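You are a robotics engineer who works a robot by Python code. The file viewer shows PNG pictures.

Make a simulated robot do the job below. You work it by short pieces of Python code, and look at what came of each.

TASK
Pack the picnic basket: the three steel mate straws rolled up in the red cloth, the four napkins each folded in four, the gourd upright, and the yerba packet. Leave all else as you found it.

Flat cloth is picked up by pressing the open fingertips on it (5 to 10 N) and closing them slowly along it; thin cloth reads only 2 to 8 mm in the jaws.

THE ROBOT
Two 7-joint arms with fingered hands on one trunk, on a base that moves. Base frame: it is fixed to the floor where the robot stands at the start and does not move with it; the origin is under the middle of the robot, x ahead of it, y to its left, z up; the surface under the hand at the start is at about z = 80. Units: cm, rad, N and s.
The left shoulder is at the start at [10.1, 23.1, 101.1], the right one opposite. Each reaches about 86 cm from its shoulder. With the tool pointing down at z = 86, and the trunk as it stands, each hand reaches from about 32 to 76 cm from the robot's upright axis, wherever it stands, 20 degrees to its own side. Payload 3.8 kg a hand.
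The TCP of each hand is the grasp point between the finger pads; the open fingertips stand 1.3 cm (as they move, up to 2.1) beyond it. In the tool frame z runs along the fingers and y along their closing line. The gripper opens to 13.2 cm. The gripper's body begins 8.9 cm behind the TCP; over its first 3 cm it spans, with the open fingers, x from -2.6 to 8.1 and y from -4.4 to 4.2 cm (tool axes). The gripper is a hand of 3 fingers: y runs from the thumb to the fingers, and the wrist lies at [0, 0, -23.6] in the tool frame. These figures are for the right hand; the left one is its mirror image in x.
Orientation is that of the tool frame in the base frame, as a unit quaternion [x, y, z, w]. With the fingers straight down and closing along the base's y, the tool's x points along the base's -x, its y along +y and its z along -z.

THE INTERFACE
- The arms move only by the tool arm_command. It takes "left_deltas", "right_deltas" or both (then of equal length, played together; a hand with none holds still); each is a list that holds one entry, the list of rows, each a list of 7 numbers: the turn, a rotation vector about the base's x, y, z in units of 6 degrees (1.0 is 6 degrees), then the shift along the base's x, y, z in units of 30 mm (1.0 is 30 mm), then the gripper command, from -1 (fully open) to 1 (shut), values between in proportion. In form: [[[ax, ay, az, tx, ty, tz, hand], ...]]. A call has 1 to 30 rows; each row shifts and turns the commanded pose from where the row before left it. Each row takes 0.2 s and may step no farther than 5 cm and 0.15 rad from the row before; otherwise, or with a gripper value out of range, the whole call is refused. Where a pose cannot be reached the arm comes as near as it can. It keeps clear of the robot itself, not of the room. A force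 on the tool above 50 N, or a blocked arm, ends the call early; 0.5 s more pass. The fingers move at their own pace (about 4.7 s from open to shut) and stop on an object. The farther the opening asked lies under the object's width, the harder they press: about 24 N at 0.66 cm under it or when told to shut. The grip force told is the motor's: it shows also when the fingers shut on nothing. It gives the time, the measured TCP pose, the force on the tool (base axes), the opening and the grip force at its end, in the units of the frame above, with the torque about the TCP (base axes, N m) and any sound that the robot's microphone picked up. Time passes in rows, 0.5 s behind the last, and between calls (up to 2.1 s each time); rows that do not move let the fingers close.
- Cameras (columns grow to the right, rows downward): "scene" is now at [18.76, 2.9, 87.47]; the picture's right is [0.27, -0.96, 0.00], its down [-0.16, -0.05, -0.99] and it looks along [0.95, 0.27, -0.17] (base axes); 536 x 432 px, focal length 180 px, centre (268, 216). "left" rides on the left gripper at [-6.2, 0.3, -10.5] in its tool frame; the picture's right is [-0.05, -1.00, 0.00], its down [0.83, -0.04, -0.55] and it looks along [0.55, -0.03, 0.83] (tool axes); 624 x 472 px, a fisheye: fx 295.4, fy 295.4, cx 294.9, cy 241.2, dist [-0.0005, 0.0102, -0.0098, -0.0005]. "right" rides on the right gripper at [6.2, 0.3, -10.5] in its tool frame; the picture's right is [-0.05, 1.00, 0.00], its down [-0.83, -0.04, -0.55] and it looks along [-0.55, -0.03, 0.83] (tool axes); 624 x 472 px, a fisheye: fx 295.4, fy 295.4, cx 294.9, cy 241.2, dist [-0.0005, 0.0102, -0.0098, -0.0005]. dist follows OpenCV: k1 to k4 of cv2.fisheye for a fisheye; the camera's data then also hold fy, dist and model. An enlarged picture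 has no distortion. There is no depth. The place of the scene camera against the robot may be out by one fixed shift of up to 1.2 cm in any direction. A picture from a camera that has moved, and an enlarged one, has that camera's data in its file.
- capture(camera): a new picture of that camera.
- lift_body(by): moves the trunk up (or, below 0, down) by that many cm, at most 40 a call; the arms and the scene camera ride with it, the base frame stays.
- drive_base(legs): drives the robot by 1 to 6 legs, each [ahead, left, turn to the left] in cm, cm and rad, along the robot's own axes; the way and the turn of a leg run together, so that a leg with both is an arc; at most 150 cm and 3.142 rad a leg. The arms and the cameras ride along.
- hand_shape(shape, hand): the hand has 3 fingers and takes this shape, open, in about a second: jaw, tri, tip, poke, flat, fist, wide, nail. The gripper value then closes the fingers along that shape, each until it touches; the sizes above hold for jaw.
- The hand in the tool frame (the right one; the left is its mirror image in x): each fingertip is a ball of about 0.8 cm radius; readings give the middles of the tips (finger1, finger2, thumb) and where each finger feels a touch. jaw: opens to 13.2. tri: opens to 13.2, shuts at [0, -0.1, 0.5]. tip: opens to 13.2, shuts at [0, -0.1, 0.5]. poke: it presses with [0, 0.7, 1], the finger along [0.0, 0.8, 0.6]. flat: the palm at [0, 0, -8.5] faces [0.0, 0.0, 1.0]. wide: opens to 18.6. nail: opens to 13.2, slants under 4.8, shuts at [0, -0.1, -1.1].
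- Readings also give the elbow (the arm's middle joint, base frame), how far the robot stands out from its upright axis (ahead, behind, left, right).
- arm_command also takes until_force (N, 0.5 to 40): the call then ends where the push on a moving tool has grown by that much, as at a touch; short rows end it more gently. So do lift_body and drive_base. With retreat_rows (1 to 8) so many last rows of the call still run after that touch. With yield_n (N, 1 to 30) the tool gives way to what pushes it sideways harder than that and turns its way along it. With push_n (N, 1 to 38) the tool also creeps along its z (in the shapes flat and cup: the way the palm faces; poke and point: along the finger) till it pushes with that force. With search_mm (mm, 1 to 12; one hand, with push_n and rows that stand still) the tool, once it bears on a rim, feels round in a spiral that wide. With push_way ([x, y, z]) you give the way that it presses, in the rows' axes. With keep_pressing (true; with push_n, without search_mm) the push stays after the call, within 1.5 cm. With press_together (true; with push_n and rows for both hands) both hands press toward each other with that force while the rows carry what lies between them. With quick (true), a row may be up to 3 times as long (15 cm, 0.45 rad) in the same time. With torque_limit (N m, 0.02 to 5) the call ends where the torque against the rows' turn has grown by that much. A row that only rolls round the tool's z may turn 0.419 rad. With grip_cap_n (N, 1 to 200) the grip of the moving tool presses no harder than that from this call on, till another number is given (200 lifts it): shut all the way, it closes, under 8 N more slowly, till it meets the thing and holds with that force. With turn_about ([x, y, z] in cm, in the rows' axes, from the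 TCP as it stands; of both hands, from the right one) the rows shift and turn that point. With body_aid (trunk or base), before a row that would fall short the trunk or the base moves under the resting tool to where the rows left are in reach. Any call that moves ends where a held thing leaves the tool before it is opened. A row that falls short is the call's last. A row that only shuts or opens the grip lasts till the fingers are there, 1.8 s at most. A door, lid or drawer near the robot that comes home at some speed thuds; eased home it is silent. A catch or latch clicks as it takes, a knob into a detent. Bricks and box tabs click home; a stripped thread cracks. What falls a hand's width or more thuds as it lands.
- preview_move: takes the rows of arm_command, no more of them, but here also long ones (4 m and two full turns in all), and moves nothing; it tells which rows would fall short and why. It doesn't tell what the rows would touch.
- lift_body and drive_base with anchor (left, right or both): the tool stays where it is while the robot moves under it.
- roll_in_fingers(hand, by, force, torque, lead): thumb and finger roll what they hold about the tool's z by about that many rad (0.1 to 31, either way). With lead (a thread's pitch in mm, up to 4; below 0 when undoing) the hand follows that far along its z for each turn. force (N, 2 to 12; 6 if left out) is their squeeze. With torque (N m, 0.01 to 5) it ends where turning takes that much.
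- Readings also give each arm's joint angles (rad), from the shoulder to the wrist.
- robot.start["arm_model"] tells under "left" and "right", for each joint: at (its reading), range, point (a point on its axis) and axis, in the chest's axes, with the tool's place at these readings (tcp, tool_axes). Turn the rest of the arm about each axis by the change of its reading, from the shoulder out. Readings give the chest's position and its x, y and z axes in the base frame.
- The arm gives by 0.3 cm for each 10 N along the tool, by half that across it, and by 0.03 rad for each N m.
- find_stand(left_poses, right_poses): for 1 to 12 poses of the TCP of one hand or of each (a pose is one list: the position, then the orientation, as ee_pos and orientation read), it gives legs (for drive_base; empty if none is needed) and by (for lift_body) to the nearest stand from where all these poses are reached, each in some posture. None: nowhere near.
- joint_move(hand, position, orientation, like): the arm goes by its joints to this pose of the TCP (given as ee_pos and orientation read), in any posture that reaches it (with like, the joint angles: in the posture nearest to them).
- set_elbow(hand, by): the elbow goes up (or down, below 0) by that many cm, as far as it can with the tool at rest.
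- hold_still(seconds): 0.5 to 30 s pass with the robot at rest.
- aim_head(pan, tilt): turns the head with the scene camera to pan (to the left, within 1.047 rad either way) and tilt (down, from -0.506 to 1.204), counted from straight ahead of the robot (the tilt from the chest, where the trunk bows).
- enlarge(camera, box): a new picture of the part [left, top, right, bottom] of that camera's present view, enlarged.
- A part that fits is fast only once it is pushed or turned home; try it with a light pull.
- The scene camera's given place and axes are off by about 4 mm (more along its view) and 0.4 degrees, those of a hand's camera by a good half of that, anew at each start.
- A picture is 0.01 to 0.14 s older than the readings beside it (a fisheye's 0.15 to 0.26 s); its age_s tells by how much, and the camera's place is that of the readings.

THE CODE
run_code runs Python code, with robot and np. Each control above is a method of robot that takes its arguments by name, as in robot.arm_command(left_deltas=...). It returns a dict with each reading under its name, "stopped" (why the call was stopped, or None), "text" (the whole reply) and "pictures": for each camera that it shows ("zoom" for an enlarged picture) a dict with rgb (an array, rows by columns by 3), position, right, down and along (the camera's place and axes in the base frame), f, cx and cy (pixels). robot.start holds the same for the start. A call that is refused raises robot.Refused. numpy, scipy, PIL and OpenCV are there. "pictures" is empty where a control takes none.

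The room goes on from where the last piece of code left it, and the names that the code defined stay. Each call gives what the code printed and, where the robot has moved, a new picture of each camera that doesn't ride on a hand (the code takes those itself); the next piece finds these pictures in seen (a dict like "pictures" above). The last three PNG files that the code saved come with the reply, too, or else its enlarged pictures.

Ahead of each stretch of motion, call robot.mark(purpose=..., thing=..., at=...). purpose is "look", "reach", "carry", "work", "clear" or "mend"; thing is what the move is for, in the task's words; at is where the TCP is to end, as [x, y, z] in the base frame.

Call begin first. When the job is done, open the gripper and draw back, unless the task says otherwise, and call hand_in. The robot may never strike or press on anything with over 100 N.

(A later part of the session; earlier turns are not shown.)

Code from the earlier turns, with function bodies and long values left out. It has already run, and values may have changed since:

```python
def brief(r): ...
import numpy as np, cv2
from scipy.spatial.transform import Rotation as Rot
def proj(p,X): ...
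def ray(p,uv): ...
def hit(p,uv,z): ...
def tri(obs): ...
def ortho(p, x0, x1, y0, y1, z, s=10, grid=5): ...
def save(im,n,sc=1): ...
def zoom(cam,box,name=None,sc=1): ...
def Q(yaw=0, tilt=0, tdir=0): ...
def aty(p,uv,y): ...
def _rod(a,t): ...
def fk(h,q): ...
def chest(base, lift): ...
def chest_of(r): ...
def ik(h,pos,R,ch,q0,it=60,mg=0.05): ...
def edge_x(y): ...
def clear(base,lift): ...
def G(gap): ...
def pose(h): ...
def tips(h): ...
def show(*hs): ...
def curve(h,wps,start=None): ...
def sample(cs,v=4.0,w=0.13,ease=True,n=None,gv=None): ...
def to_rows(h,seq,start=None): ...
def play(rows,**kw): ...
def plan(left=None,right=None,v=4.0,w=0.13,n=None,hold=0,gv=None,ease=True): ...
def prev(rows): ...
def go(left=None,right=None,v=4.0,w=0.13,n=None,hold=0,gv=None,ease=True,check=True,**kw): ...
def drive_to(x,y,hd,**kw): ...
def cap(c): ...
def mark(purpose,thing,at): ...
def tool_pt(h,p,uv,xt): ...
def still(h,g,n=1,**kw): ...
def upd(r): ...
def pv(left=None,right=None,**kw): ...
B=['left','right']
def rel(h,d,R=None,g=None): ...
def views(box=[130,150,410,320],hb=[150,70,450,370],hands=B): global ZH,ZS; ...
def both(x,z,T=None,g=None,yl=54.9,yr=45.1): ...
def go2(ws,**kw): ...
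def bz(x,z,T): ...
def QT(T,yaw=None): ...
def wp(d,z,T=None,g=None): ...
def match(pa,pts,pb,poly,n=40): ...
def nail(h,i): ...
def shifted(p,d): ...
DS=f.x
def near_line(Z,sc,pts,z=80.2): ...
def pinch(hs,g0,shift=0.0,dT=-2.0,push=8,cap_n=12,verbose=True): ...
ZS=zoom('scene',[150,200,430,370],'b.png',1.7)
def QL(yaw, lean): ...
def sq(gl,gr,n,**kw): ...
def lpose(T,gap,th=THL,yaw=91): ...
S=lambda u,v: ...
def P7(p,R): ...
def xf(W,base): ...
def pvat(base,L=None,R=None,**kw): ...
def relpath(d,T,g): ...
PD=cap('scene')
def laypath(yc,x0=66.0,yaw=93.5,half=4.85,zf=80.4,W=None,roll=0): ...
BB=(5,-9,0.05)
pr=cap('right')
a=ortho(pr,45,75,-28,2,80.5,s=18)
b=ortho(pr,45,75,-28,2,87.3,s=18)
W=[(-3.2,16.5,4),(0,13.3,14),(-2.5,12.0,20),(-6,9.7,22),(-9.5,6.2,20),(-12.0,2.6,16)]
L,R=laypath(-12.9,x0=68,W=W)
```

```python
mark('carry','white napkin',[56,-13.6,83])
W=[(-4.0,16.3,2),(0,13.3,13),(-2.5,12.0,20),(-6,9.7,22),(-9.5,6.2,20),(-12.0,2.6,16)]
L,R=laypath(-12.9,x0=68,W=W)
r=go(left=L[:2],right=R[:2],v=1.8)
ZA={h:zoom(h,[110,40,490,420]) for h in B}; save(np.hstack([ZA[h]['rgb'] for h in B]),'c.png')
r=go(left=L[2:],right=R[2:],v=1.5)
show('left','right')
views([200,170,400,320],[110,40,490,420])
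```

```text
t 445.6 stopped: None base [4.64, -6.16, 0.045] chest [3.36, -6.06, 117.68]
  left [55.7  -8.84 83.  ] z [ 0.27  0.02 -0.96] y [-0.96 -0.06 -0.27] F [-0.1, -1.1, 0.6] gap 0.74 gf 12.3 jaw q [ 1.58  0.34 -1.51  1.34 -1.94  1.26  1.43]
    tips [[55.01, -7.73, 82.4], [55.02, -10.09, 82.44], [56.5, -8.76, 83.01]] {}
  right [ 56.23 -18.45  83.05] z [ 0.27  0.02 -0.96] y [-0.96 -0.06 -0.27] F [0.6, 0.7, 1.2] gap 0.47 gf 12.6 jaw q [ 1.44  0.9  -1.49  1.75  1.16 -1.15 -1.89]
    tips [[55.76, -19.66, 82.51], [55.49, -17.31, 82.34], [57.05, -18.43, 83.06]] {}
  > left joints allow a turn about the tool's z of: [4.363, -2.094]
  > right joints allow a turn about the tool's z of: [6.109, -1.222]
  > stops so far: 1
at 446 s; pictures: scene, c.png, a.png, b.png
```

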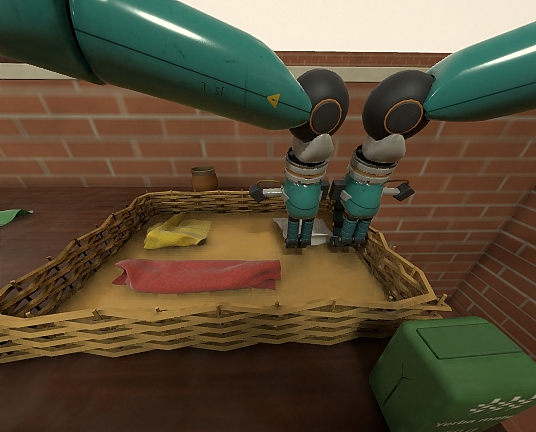

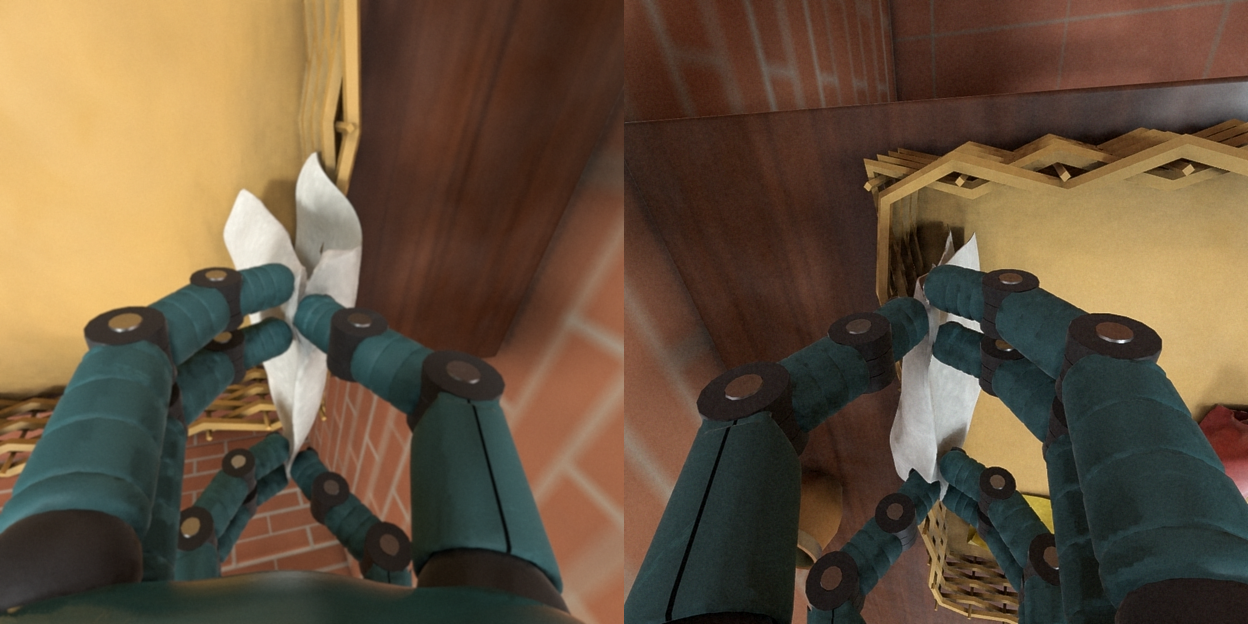

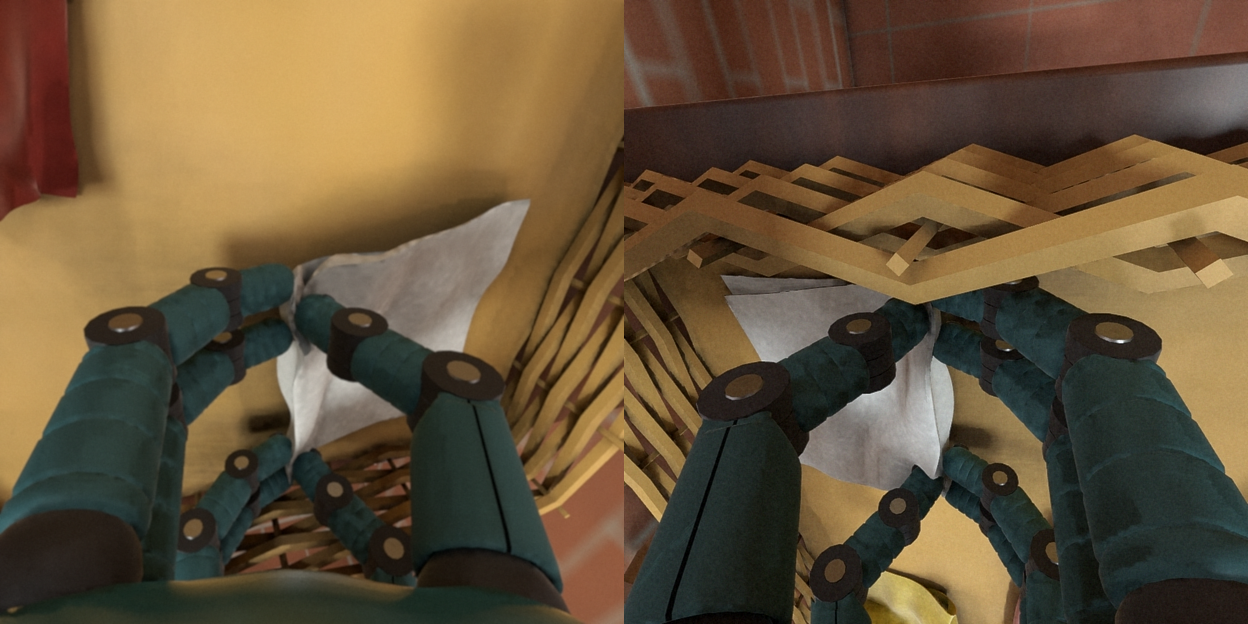

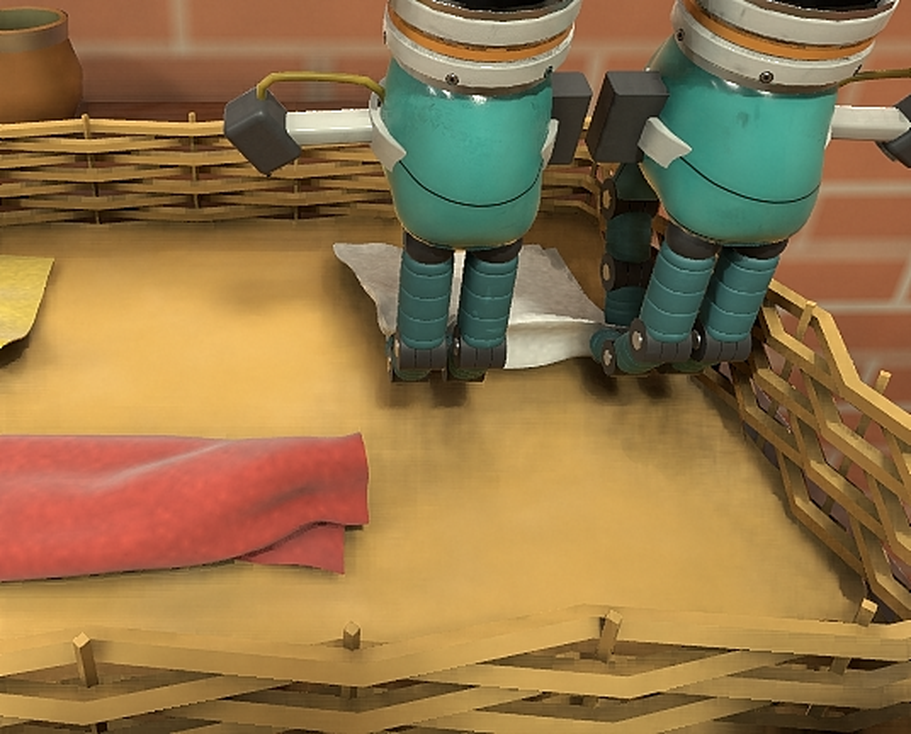

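```python
mark('clear','white napkin',[56,-12,96])
ws=[relpath((-0.5,0,-0.6),14,1),relpath((-0.7,0,-0.3),9,G(2.4)),relpath((-1.3,0.1,1.5),5,G(3.2)),relpath((-1.3,0.3,5),2,G(3.5)),relpath((0,2,12.5),0,G(3.7))]
r=go2(ws[:3],n=7); r=go2(ws[3:],v=3)
show('left','right')
pr=cap('right'); pl=cap('left')
a=ortho(pr,48,74,-25,3,81.0,s=22); b=ortho(pl,48,74,-25,3,81.0,s=22)
save(np.hstack([np.array(b),np.array(a)]),'c.png')
views([230,180,370,280],[170,90,430,340])
```

```text
t 448.9 stopped: None base [4.64, -6.16, 0.045] chest [3.34, -6.07, 117.72]
  left [55.78 -6.87 95.57] z [ 0.  0. -1.] y [-1.   -0.06  0.  ] F [0.1, 0.2, 0.0] gap 3.47 gf 0.0 jaw q [ 1.73  0.4  -1.31  1.17 -1.54  1.55  1.13]
    tips [[53.07, -5.86, 95.05], [53.26, -8.22, 94.99], [58.49, -6.73, 95.24]] {}
  right [ 56.21 -16.41  95.55] z [-0. -0. -1.] y [-1.   -0.06  0.  ] F [0.1, 0.3, 0.0] gap 3.6 gf 0.1 jaw q [ 1.65  0.84 -1.36  1.51  1.66 -1.49 -2.14]
    tips [[53.67, -17.73, 95.06], [53.51, -15.35, 95.05], [58.86, -16.26, 95.22]] {}
  > left joints allow a turn about the tool's z of: [4.014, -1.92]
  > right joints allow a turn about the tool's z of: [5.236, -0.873]
  > stops so far: 1
at 449 s; pictures: scene, c.png, a.png, b.png
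```

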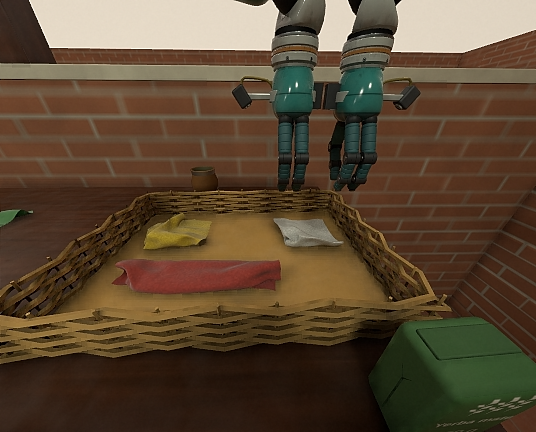

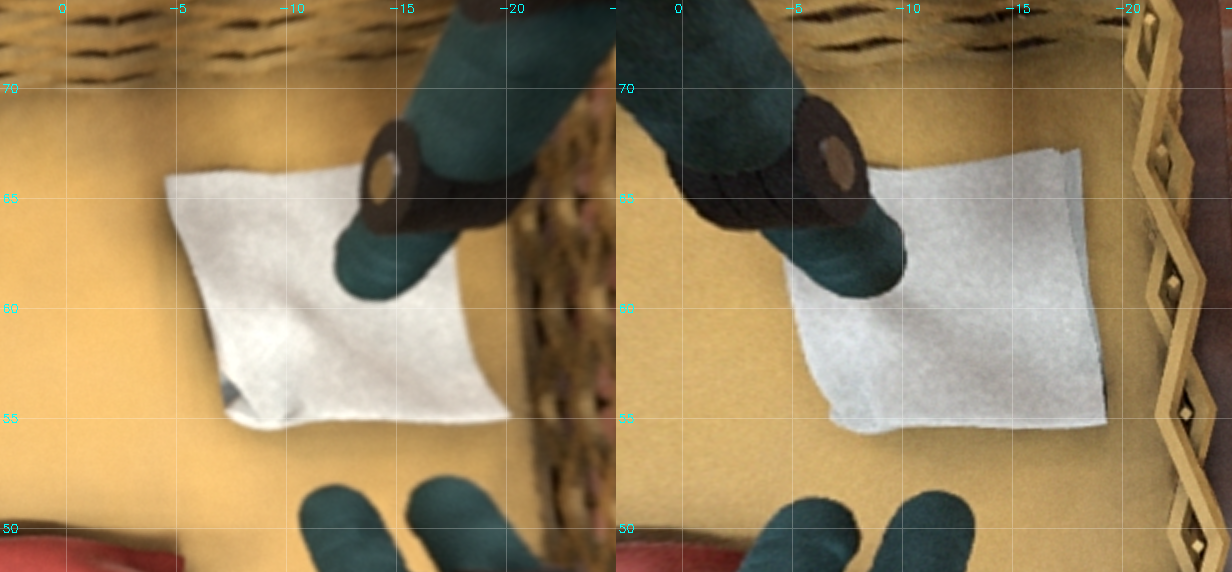

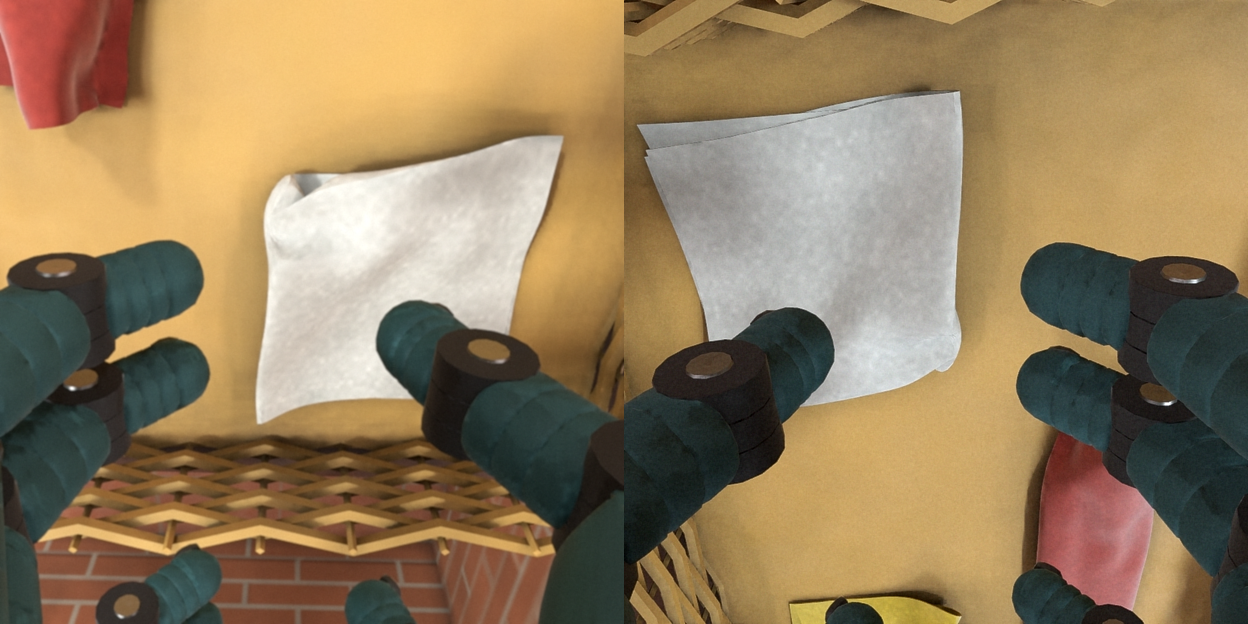

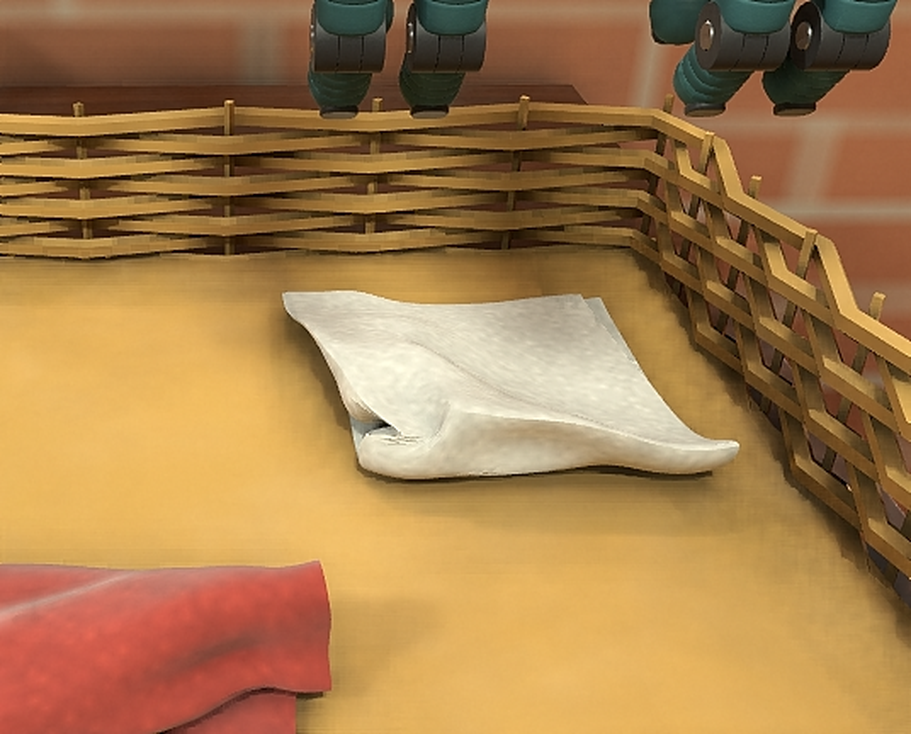

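```python
mark('reach','green napkin',[55,75,95.5])
r=drive_to(4,79,0.04)
show('left','right')
ps=shifted(cap('scene'),DS); pr=cap('right'); pl=cap('left')
a=ortho(pr,48,80,58,95,80.5,s=20); b=ortho(pl,48,80,58,95,80.5,s=20)
save(np.hstack([np.array(b),np.array(a)]),'c.png')
views([215,180,345,260],[60,40,540,420])
```

```text
t 456.8 stopped: None base [4.0, 79.8, 0.039] chest [2.63, 79.66, 117.73]
  left [55.03 78.45 95.52] z [ 0.  0. -1.] y [-1.   -0.05  0.  ] F [0.4, -0.1, -0.2] gap 3.47 gf 0.2 jaw q [ 1.73  0.4  -1.31  1.17 -1.54  1.55  1.13]
    tips [[52.33, 79.48, 95.0], [52.5, 77.13, 94.94], [57.74, 78.57, 95.19]] {}
  right [55.42 68.88 95.54] z [-0. -0. -1.] y [-1.   -0.05  0.  ] F [0.1, 0.2, 0.3] gap 3.6 gf 0.1 jaw q [ 1.65  0.84 -1.36  1.51  1.65 -1.49 -2.14]
    tips [[52.87, 67.59, 95.05], [52.73, 69.96, 95.03], [58.08, 69.01, 95.22]] {}
  > stops so far: 1
at 457 s; pictures: scene, c.png, a.png, b.png
```

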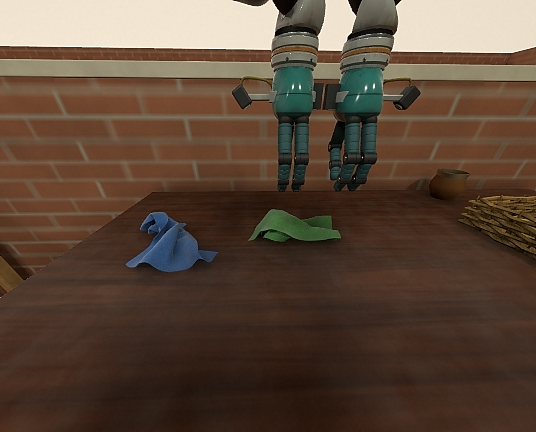

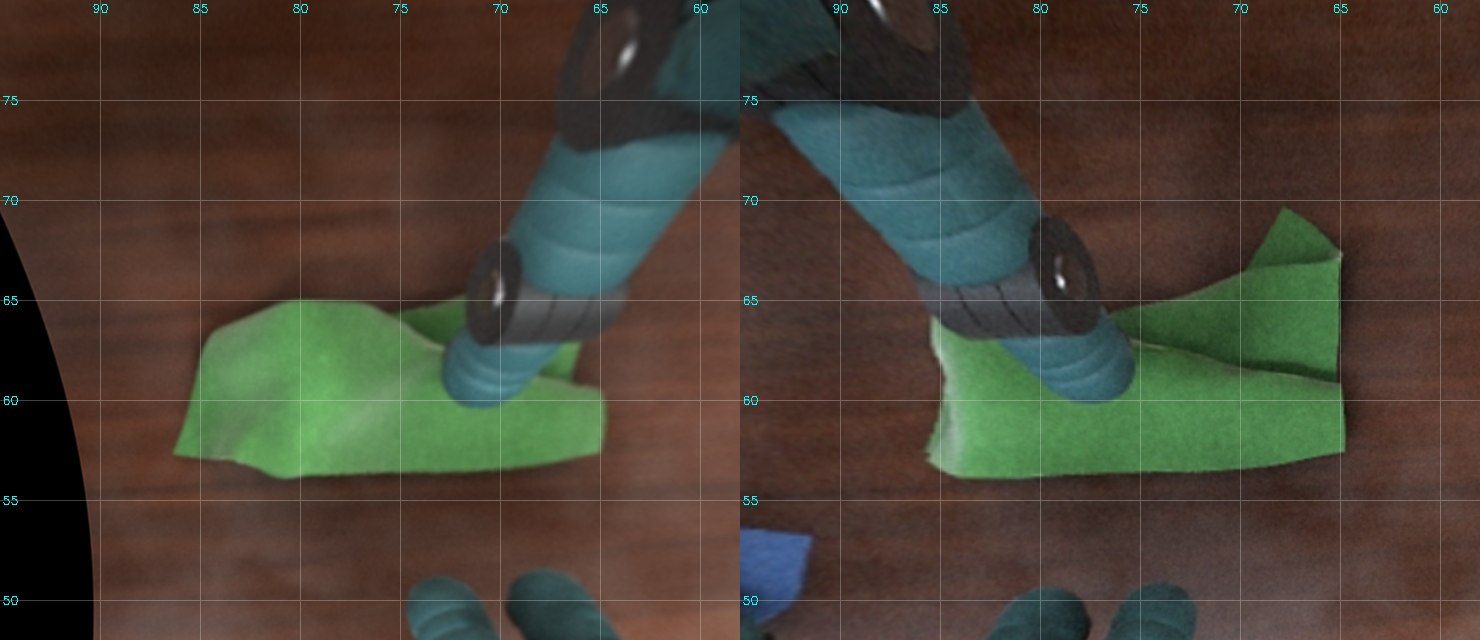

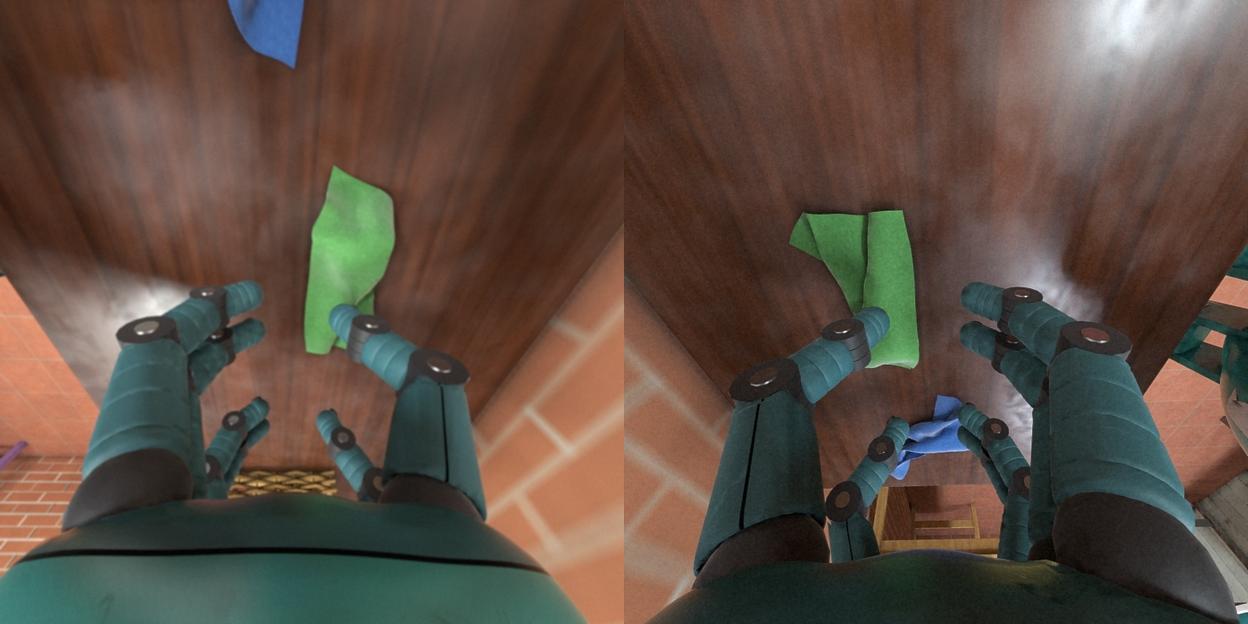

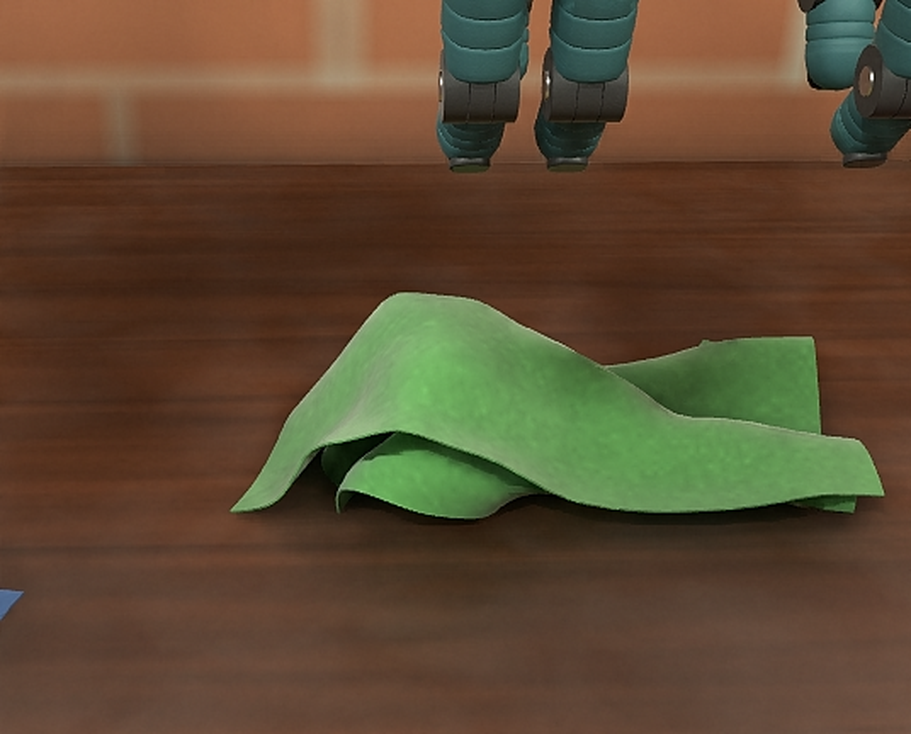

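```python
zs=shifted(ZS,DS)
S=lambda u,v:(zs,(u/1.7,v/1.7))
zr=zoom('right',[205,170,325,290]); zl=zoom('left',[265,140,395,290]); z3=zoom('scene',[305,215,350,250])
save(np.hstack([zl['rgb'],zr['rgb']]),'a.png'); save(z3['rgb'],'b.png',1.6)
print('R corner',tri([S(884,495),(ZH['right'],(279,210))]))
print('L corner',tri([S(231,512),(ZH['left'],(333,166))]))
print('R fold top',tri([S(860,440),(ZH['right'],(245,212))]))
print('under fold',hit(zs,(855/1.7,512/1.7),80.0))
```

```text
R corner (array([57.37, 64.96, 81.11]), array([0.24, 0.24]))
L corner (array([57.35, 86.35, 79.97]), array([0.06, 0.06]))
R fold top (array([60.59, 64.95, 81.2 ]), array([0.07, 0.07]))
under fold [58.09 65.71 80.  ]
at 457 s; pictures: a.png, b.png
```

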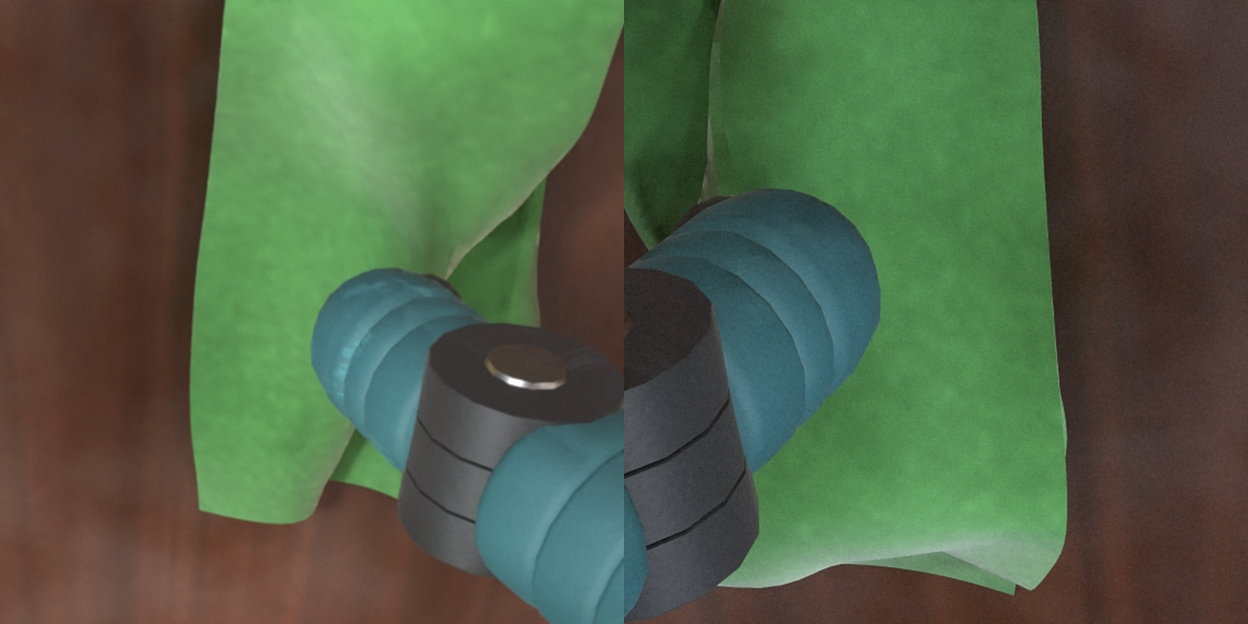

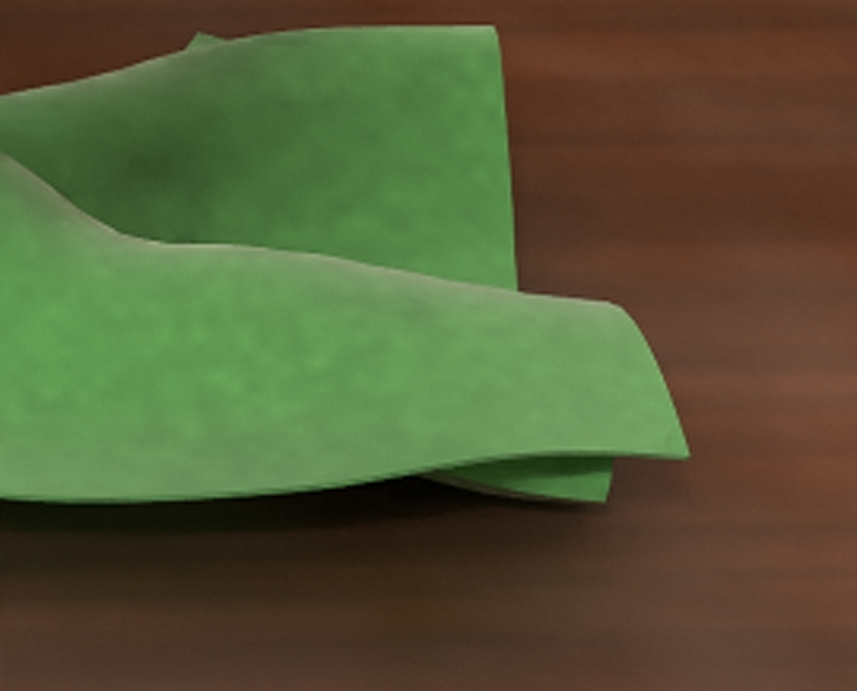

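```python
mark('reach','green napkin',[57,83,82.3])
def fpose(f,T,yaw,gap):   # pose from the middle between the two finger tips
    R_=QT(T,yaw); return (np.array(f,float)-R_.apply([0,gap/2+0.8,0.5]),R_,G(gap))
a=fpose((57.0,85.6,81.1),14,0,3.7); print(a[0])
L=[((56.5,82,89),Q(35),G(3.7)),(a[0]+[0,0.3,3],a[1],a[2]),a]
R=[((56.5,68.8,89),Q(35),G(3.7)),((57.35,69.2,86),QT(-0.5,-5),G(3.7)),((57.35,69.2,84),QT(-0.5,-5),G(3.7))]
print(pv(L,R,v=3))
r=go(left=L,right=R,v=3)
show('left','right')
views([215,180,365,270],[150,100,450,400])
```

```text
[57.   83.15 82.23]
(16, ['every row is in reach'])
t 460.5 stopped: None base [4.01, 79.82, 0.041] chest [2.61, 79.73, 117.75]
  left [56.96 83.24 82.3 ] z [-0.   -0.24 -0.97] y [-0.    0.97 -0.24] F [0.1, 0.6, 0.2] gap 3.47 gf 0.1 jaw q [ 1.42  0.52 -1.31  1.18 -1.59  1.21 -0.71]
    tips [[58.13, 85.68, 81.16], [55.77, 85.63, 81.12], [56.94, 80.53, 82.63]] {}
  right [57.36 69.22 83.99] z [-0.    0.01 -1.  ] y [0.08 1.   0.01] F [-0.1, 0.4, 0.3] gap 3.6 gf 0.0 jaw q [ 1.49  0.71 -1.43  1.33  1.53 -1.32 -0.52]
    tips [[56.41, 71.92, 83.51], [58.79, 71.74, 83.49], [57.14, 66.57, 83.65]] {}
  > left joints allow a turn about the tool's z of: [2.269, -3.665]
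  > right joints allow a turn about the tool's z of: [3.491, -2.443]
  > stops so far: 1
at 460 s; pictures: scene, a.png, b.png
```

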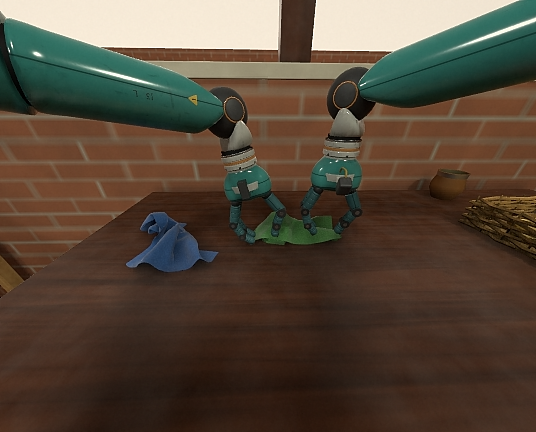

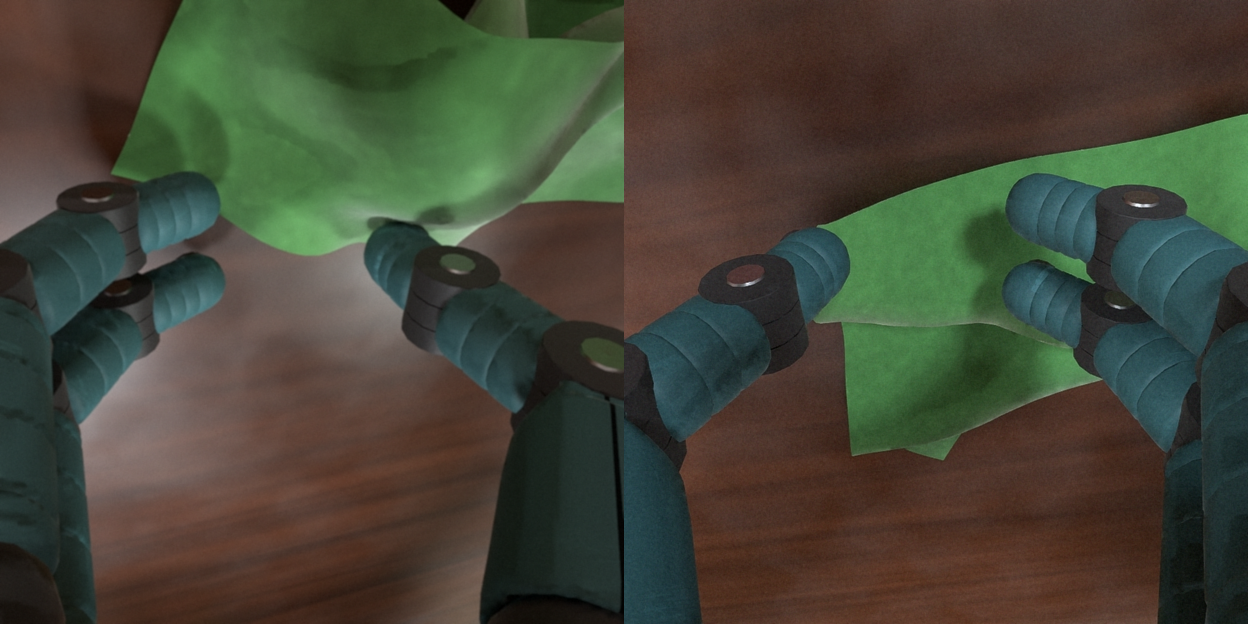

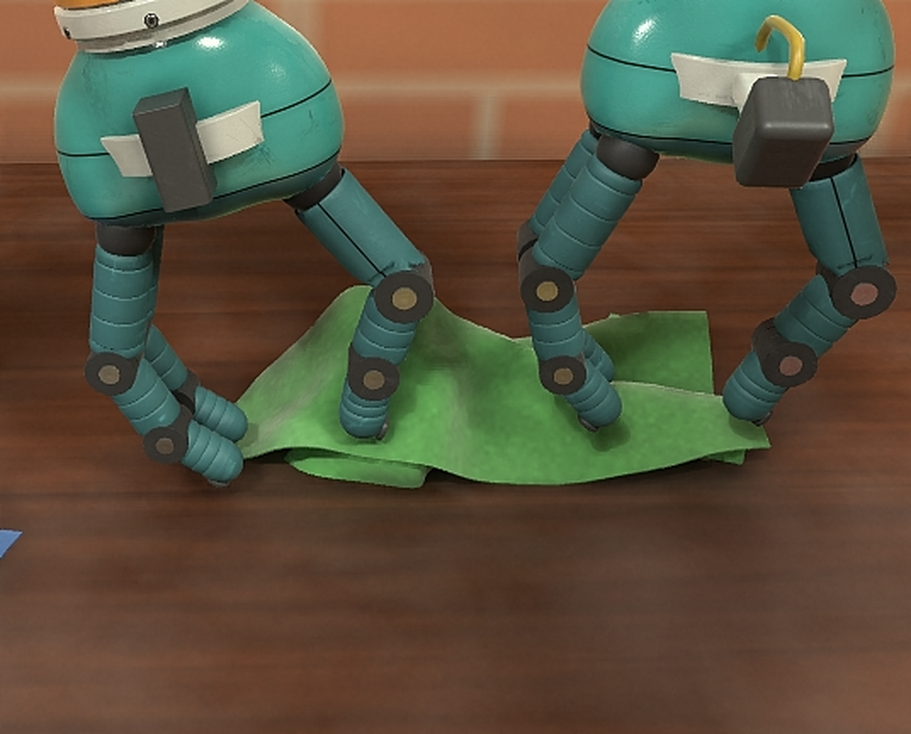

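```python
for uv,z_ in [((112,175),79.95),((220,218),80.3),((300,256),80.8),((180,0),80.3)]: print(np.round(hit(ZH['left'],uv,z_),2))
for uv,z_ in [((818-624,226),81.1),((930-624,182),80.8),((1040-624,156),80.4),((1200-624,124),80.2)]: print(np.round(hit(ZH['right'],uv,z_),2))
```

```text
[58.49 87.49 79.95]
[57.33 84.92 80.3 ]
[56.26 82.8  80.8 ]
[62.33 85.56 80.3 ]
[57.27 66.11 81.1 ]
[56.49 69.55 80.8 ]
[56.31 72.77 80.4 ]
[56.08 77.29 80.2 ]
at 460 s; pictures: none, as the robot has not moved
```

```python
mark('work','green napkin',[51.5,85,82])
a=fpose((57.75,86.0,81.3),16,0,3.6); b=fpose((57.75,86.0,80.85),16,0,3.6)
r=go(left=[a,b],n=3)
r=still('left',G(3.6),2,push_n=4)
n=8
r=play({'left':[[0,0,0,-6.5/n/3,1.3/n/3,0,G(3.6)] for i in range(n)]},push_n=4)
show('left')
views([205,180,355,280],[120,70,480,400])
```

```text
t 464.3 stopped: None base [4.01, 79.82, 0.041] chest [2.6, 79.72, 117.75]
  left [51.41 84.71 81.71] z [ 0.01 -0.28 -0.96] y [ 0.    0.96 -0.28] F [1.3, -0.5, 6.1] gap 3.53 gf 0.1 jaw q [ 1.35  0.68 -1.32  1.51 -1.66  1.14 -0.54]
    tips [[52.63, 87.05, 80.58], [50.2, 87.1, 80.53], [51.39, 82.01, 82.14]] {'left_touch': [None, [1.43, 2.49, 1.43], None]}
  > left joints allow a turn about the tool's z of: [2.443, -3.491]
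  > stops so far: 1
at 464 s; pictures: scene, a.png, b.png
```

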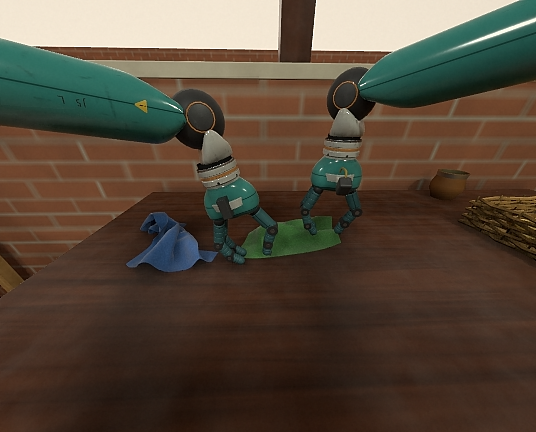

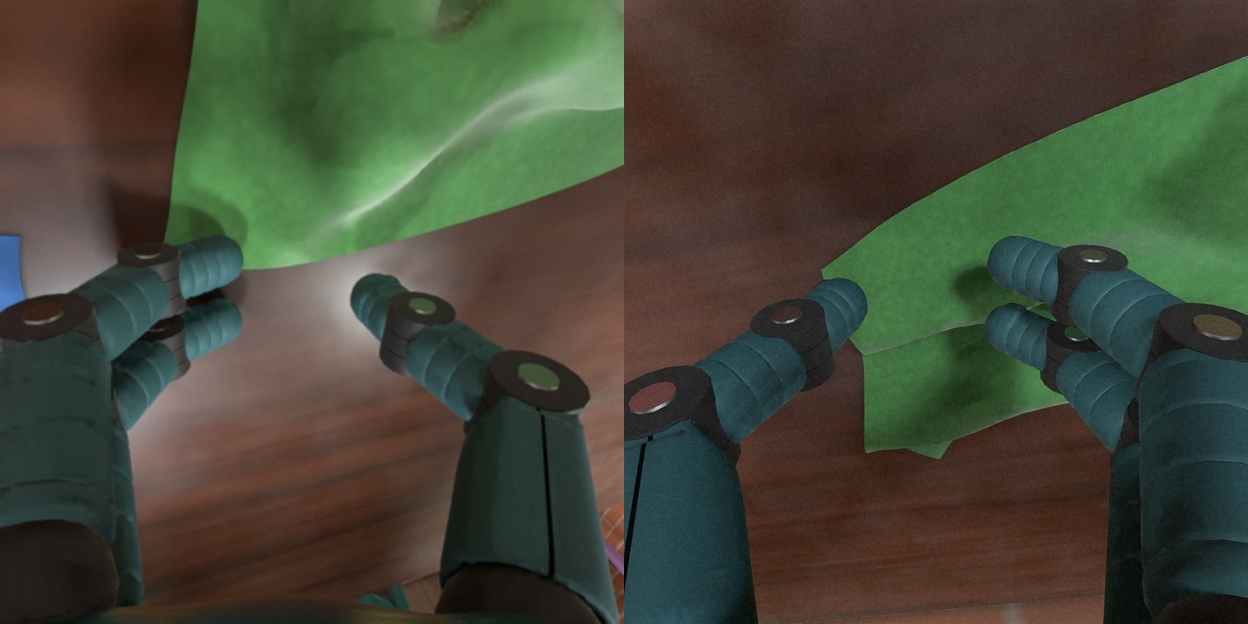

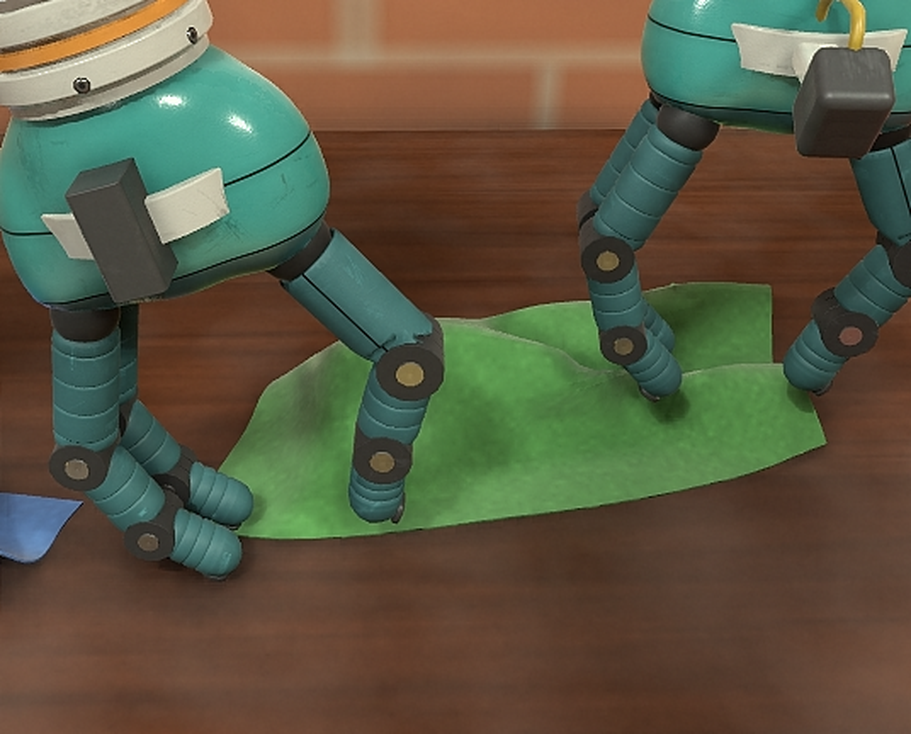

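```python
pr=cap('right'); pl=cap('left')
a=ortho(pr,46,72,60,92,80.1,s=24); b=ortho(pl,46,72,60,92,80.1,s=24)
save(np.hstack([np.array(b),np.array(a)]),'c.png')
z3=zoom('scene',[300,215,350,255],'b.png',1.4)
```

```text
at 464 s; pictures: c.png, b.png
```

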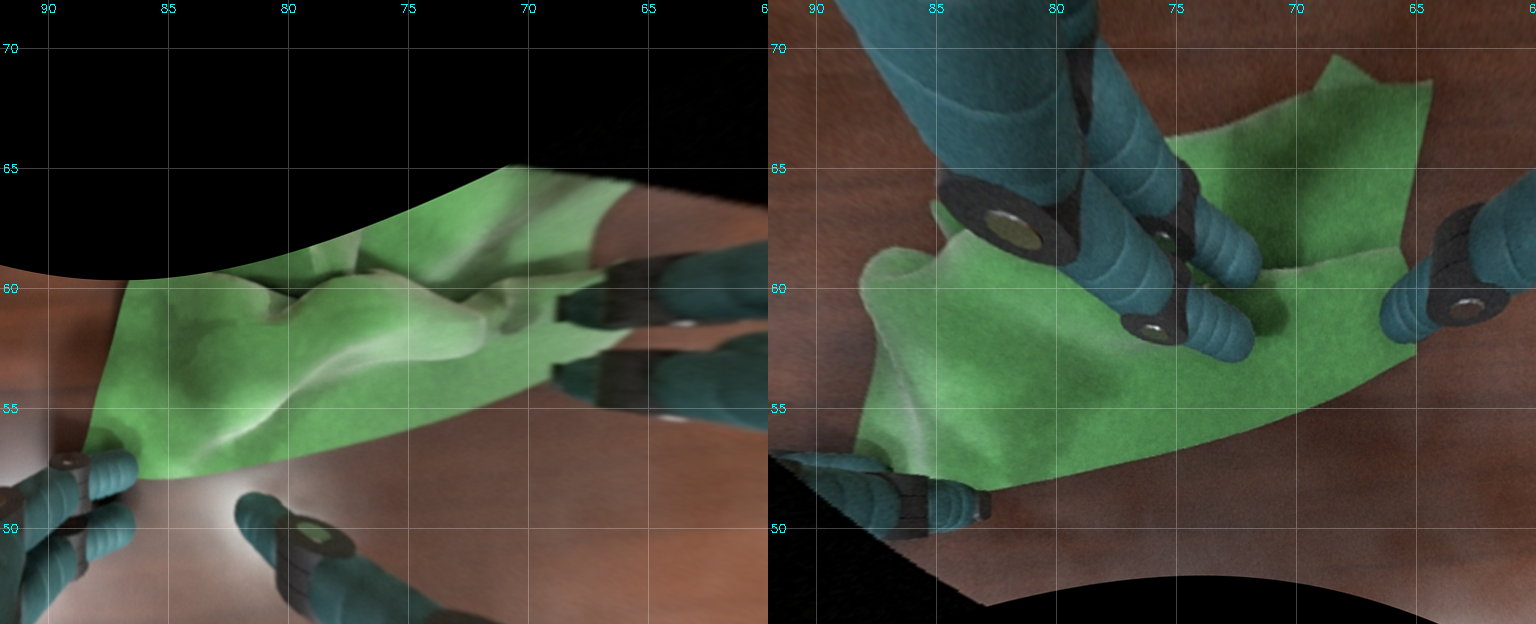

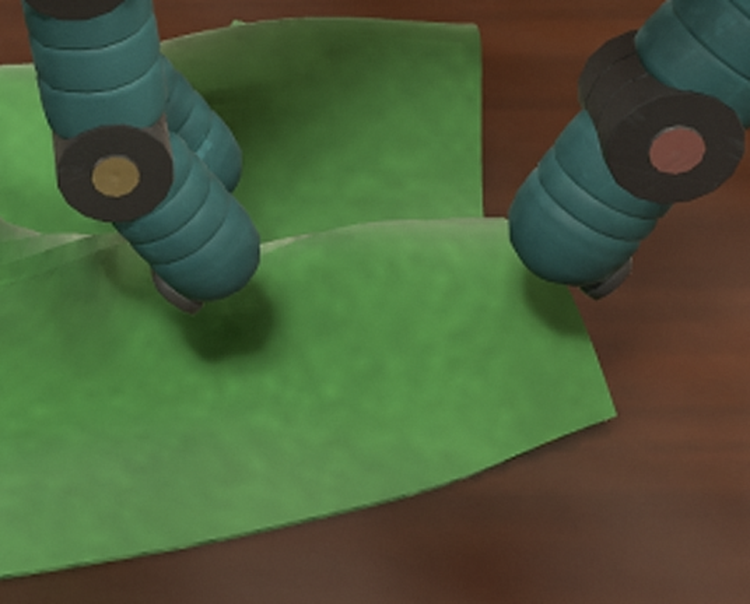

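```python
mark('reach','green napkin',[54.7,77,81.5])
g0=3.6
L=[(pose('left')[0]+[0.3,0.1,1.0],QT(10,1),G(g0)),((53.15,85.05,82.1),QT(-1.2,3),G(g0)),((53.15,85.05,81.6),QT(-1.2,3),G(g0))]
R=[((56.7,69,83.2),QT(-0.3,10),G(g0)),((56.35,68.85,82.3),QT(-0.3,19),G(g0)),((56.35,68.85,81.6),QT(-0.3,19),G(g0))]
r=go(left=L,right=R,v=1.5)
mark('work','green napkin',[54.7,77,81])
r=pinch(B,g0,shift={'left':0.85,'right':-0.85},dT=-3.0,push=9)
show('left','right')
views([205,180,355,280],[150,100,450,400])
```

```text
press {'left': (10.4, 0.36, 3.81), 'right': (14.1, 0.34, 3.75)}
t 469.4 stopped: None base [4.01, 79.82, 0.041] chest [2.51, 79.76, 117.74]
  left [53.12 83.62 80.83] z [-0.01  0.07 -1.  ] y [-0.05  1.    0.07] F [-0.1, 1.8, 8.4] gap 1.05 gf 12.1 jaw q [ 1.5   0.41 -1.45  1.22 -1.71  1.39 -0.42]
    tips [[54.3, 84.4, 80.66], [51.86, 84.6, 80.57], [53.14, 82.98, 80.71]] {'left_touch': [None, [1.1, 0.87, 1.22], [0.03, -0.68, 1.12]]}
  right [55.9  70.38 80.87] z [-0.01  0.05 -1.  ] y [-0.32  0.94  0.06] F [0.1, -0.9, 8.7] gap 1.02 gf 11.6 jaw q [ 1.44  0.7  -1.44  1.34  1.52 -1.25 -0.92]
    tips [[54.46, 70.82, 80.59], [56.86, 71.39, 80.58], [56.09, 69.72, 80.8]] {}
  > left joints allow a turn about the tool's z of: [2.443, -3.491]
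  > right joints allow a turn about the tool's z of: [3.84, -1.92]
  > stops so far: 1
at 469 s; pictures: scene, a.png, b.png
```

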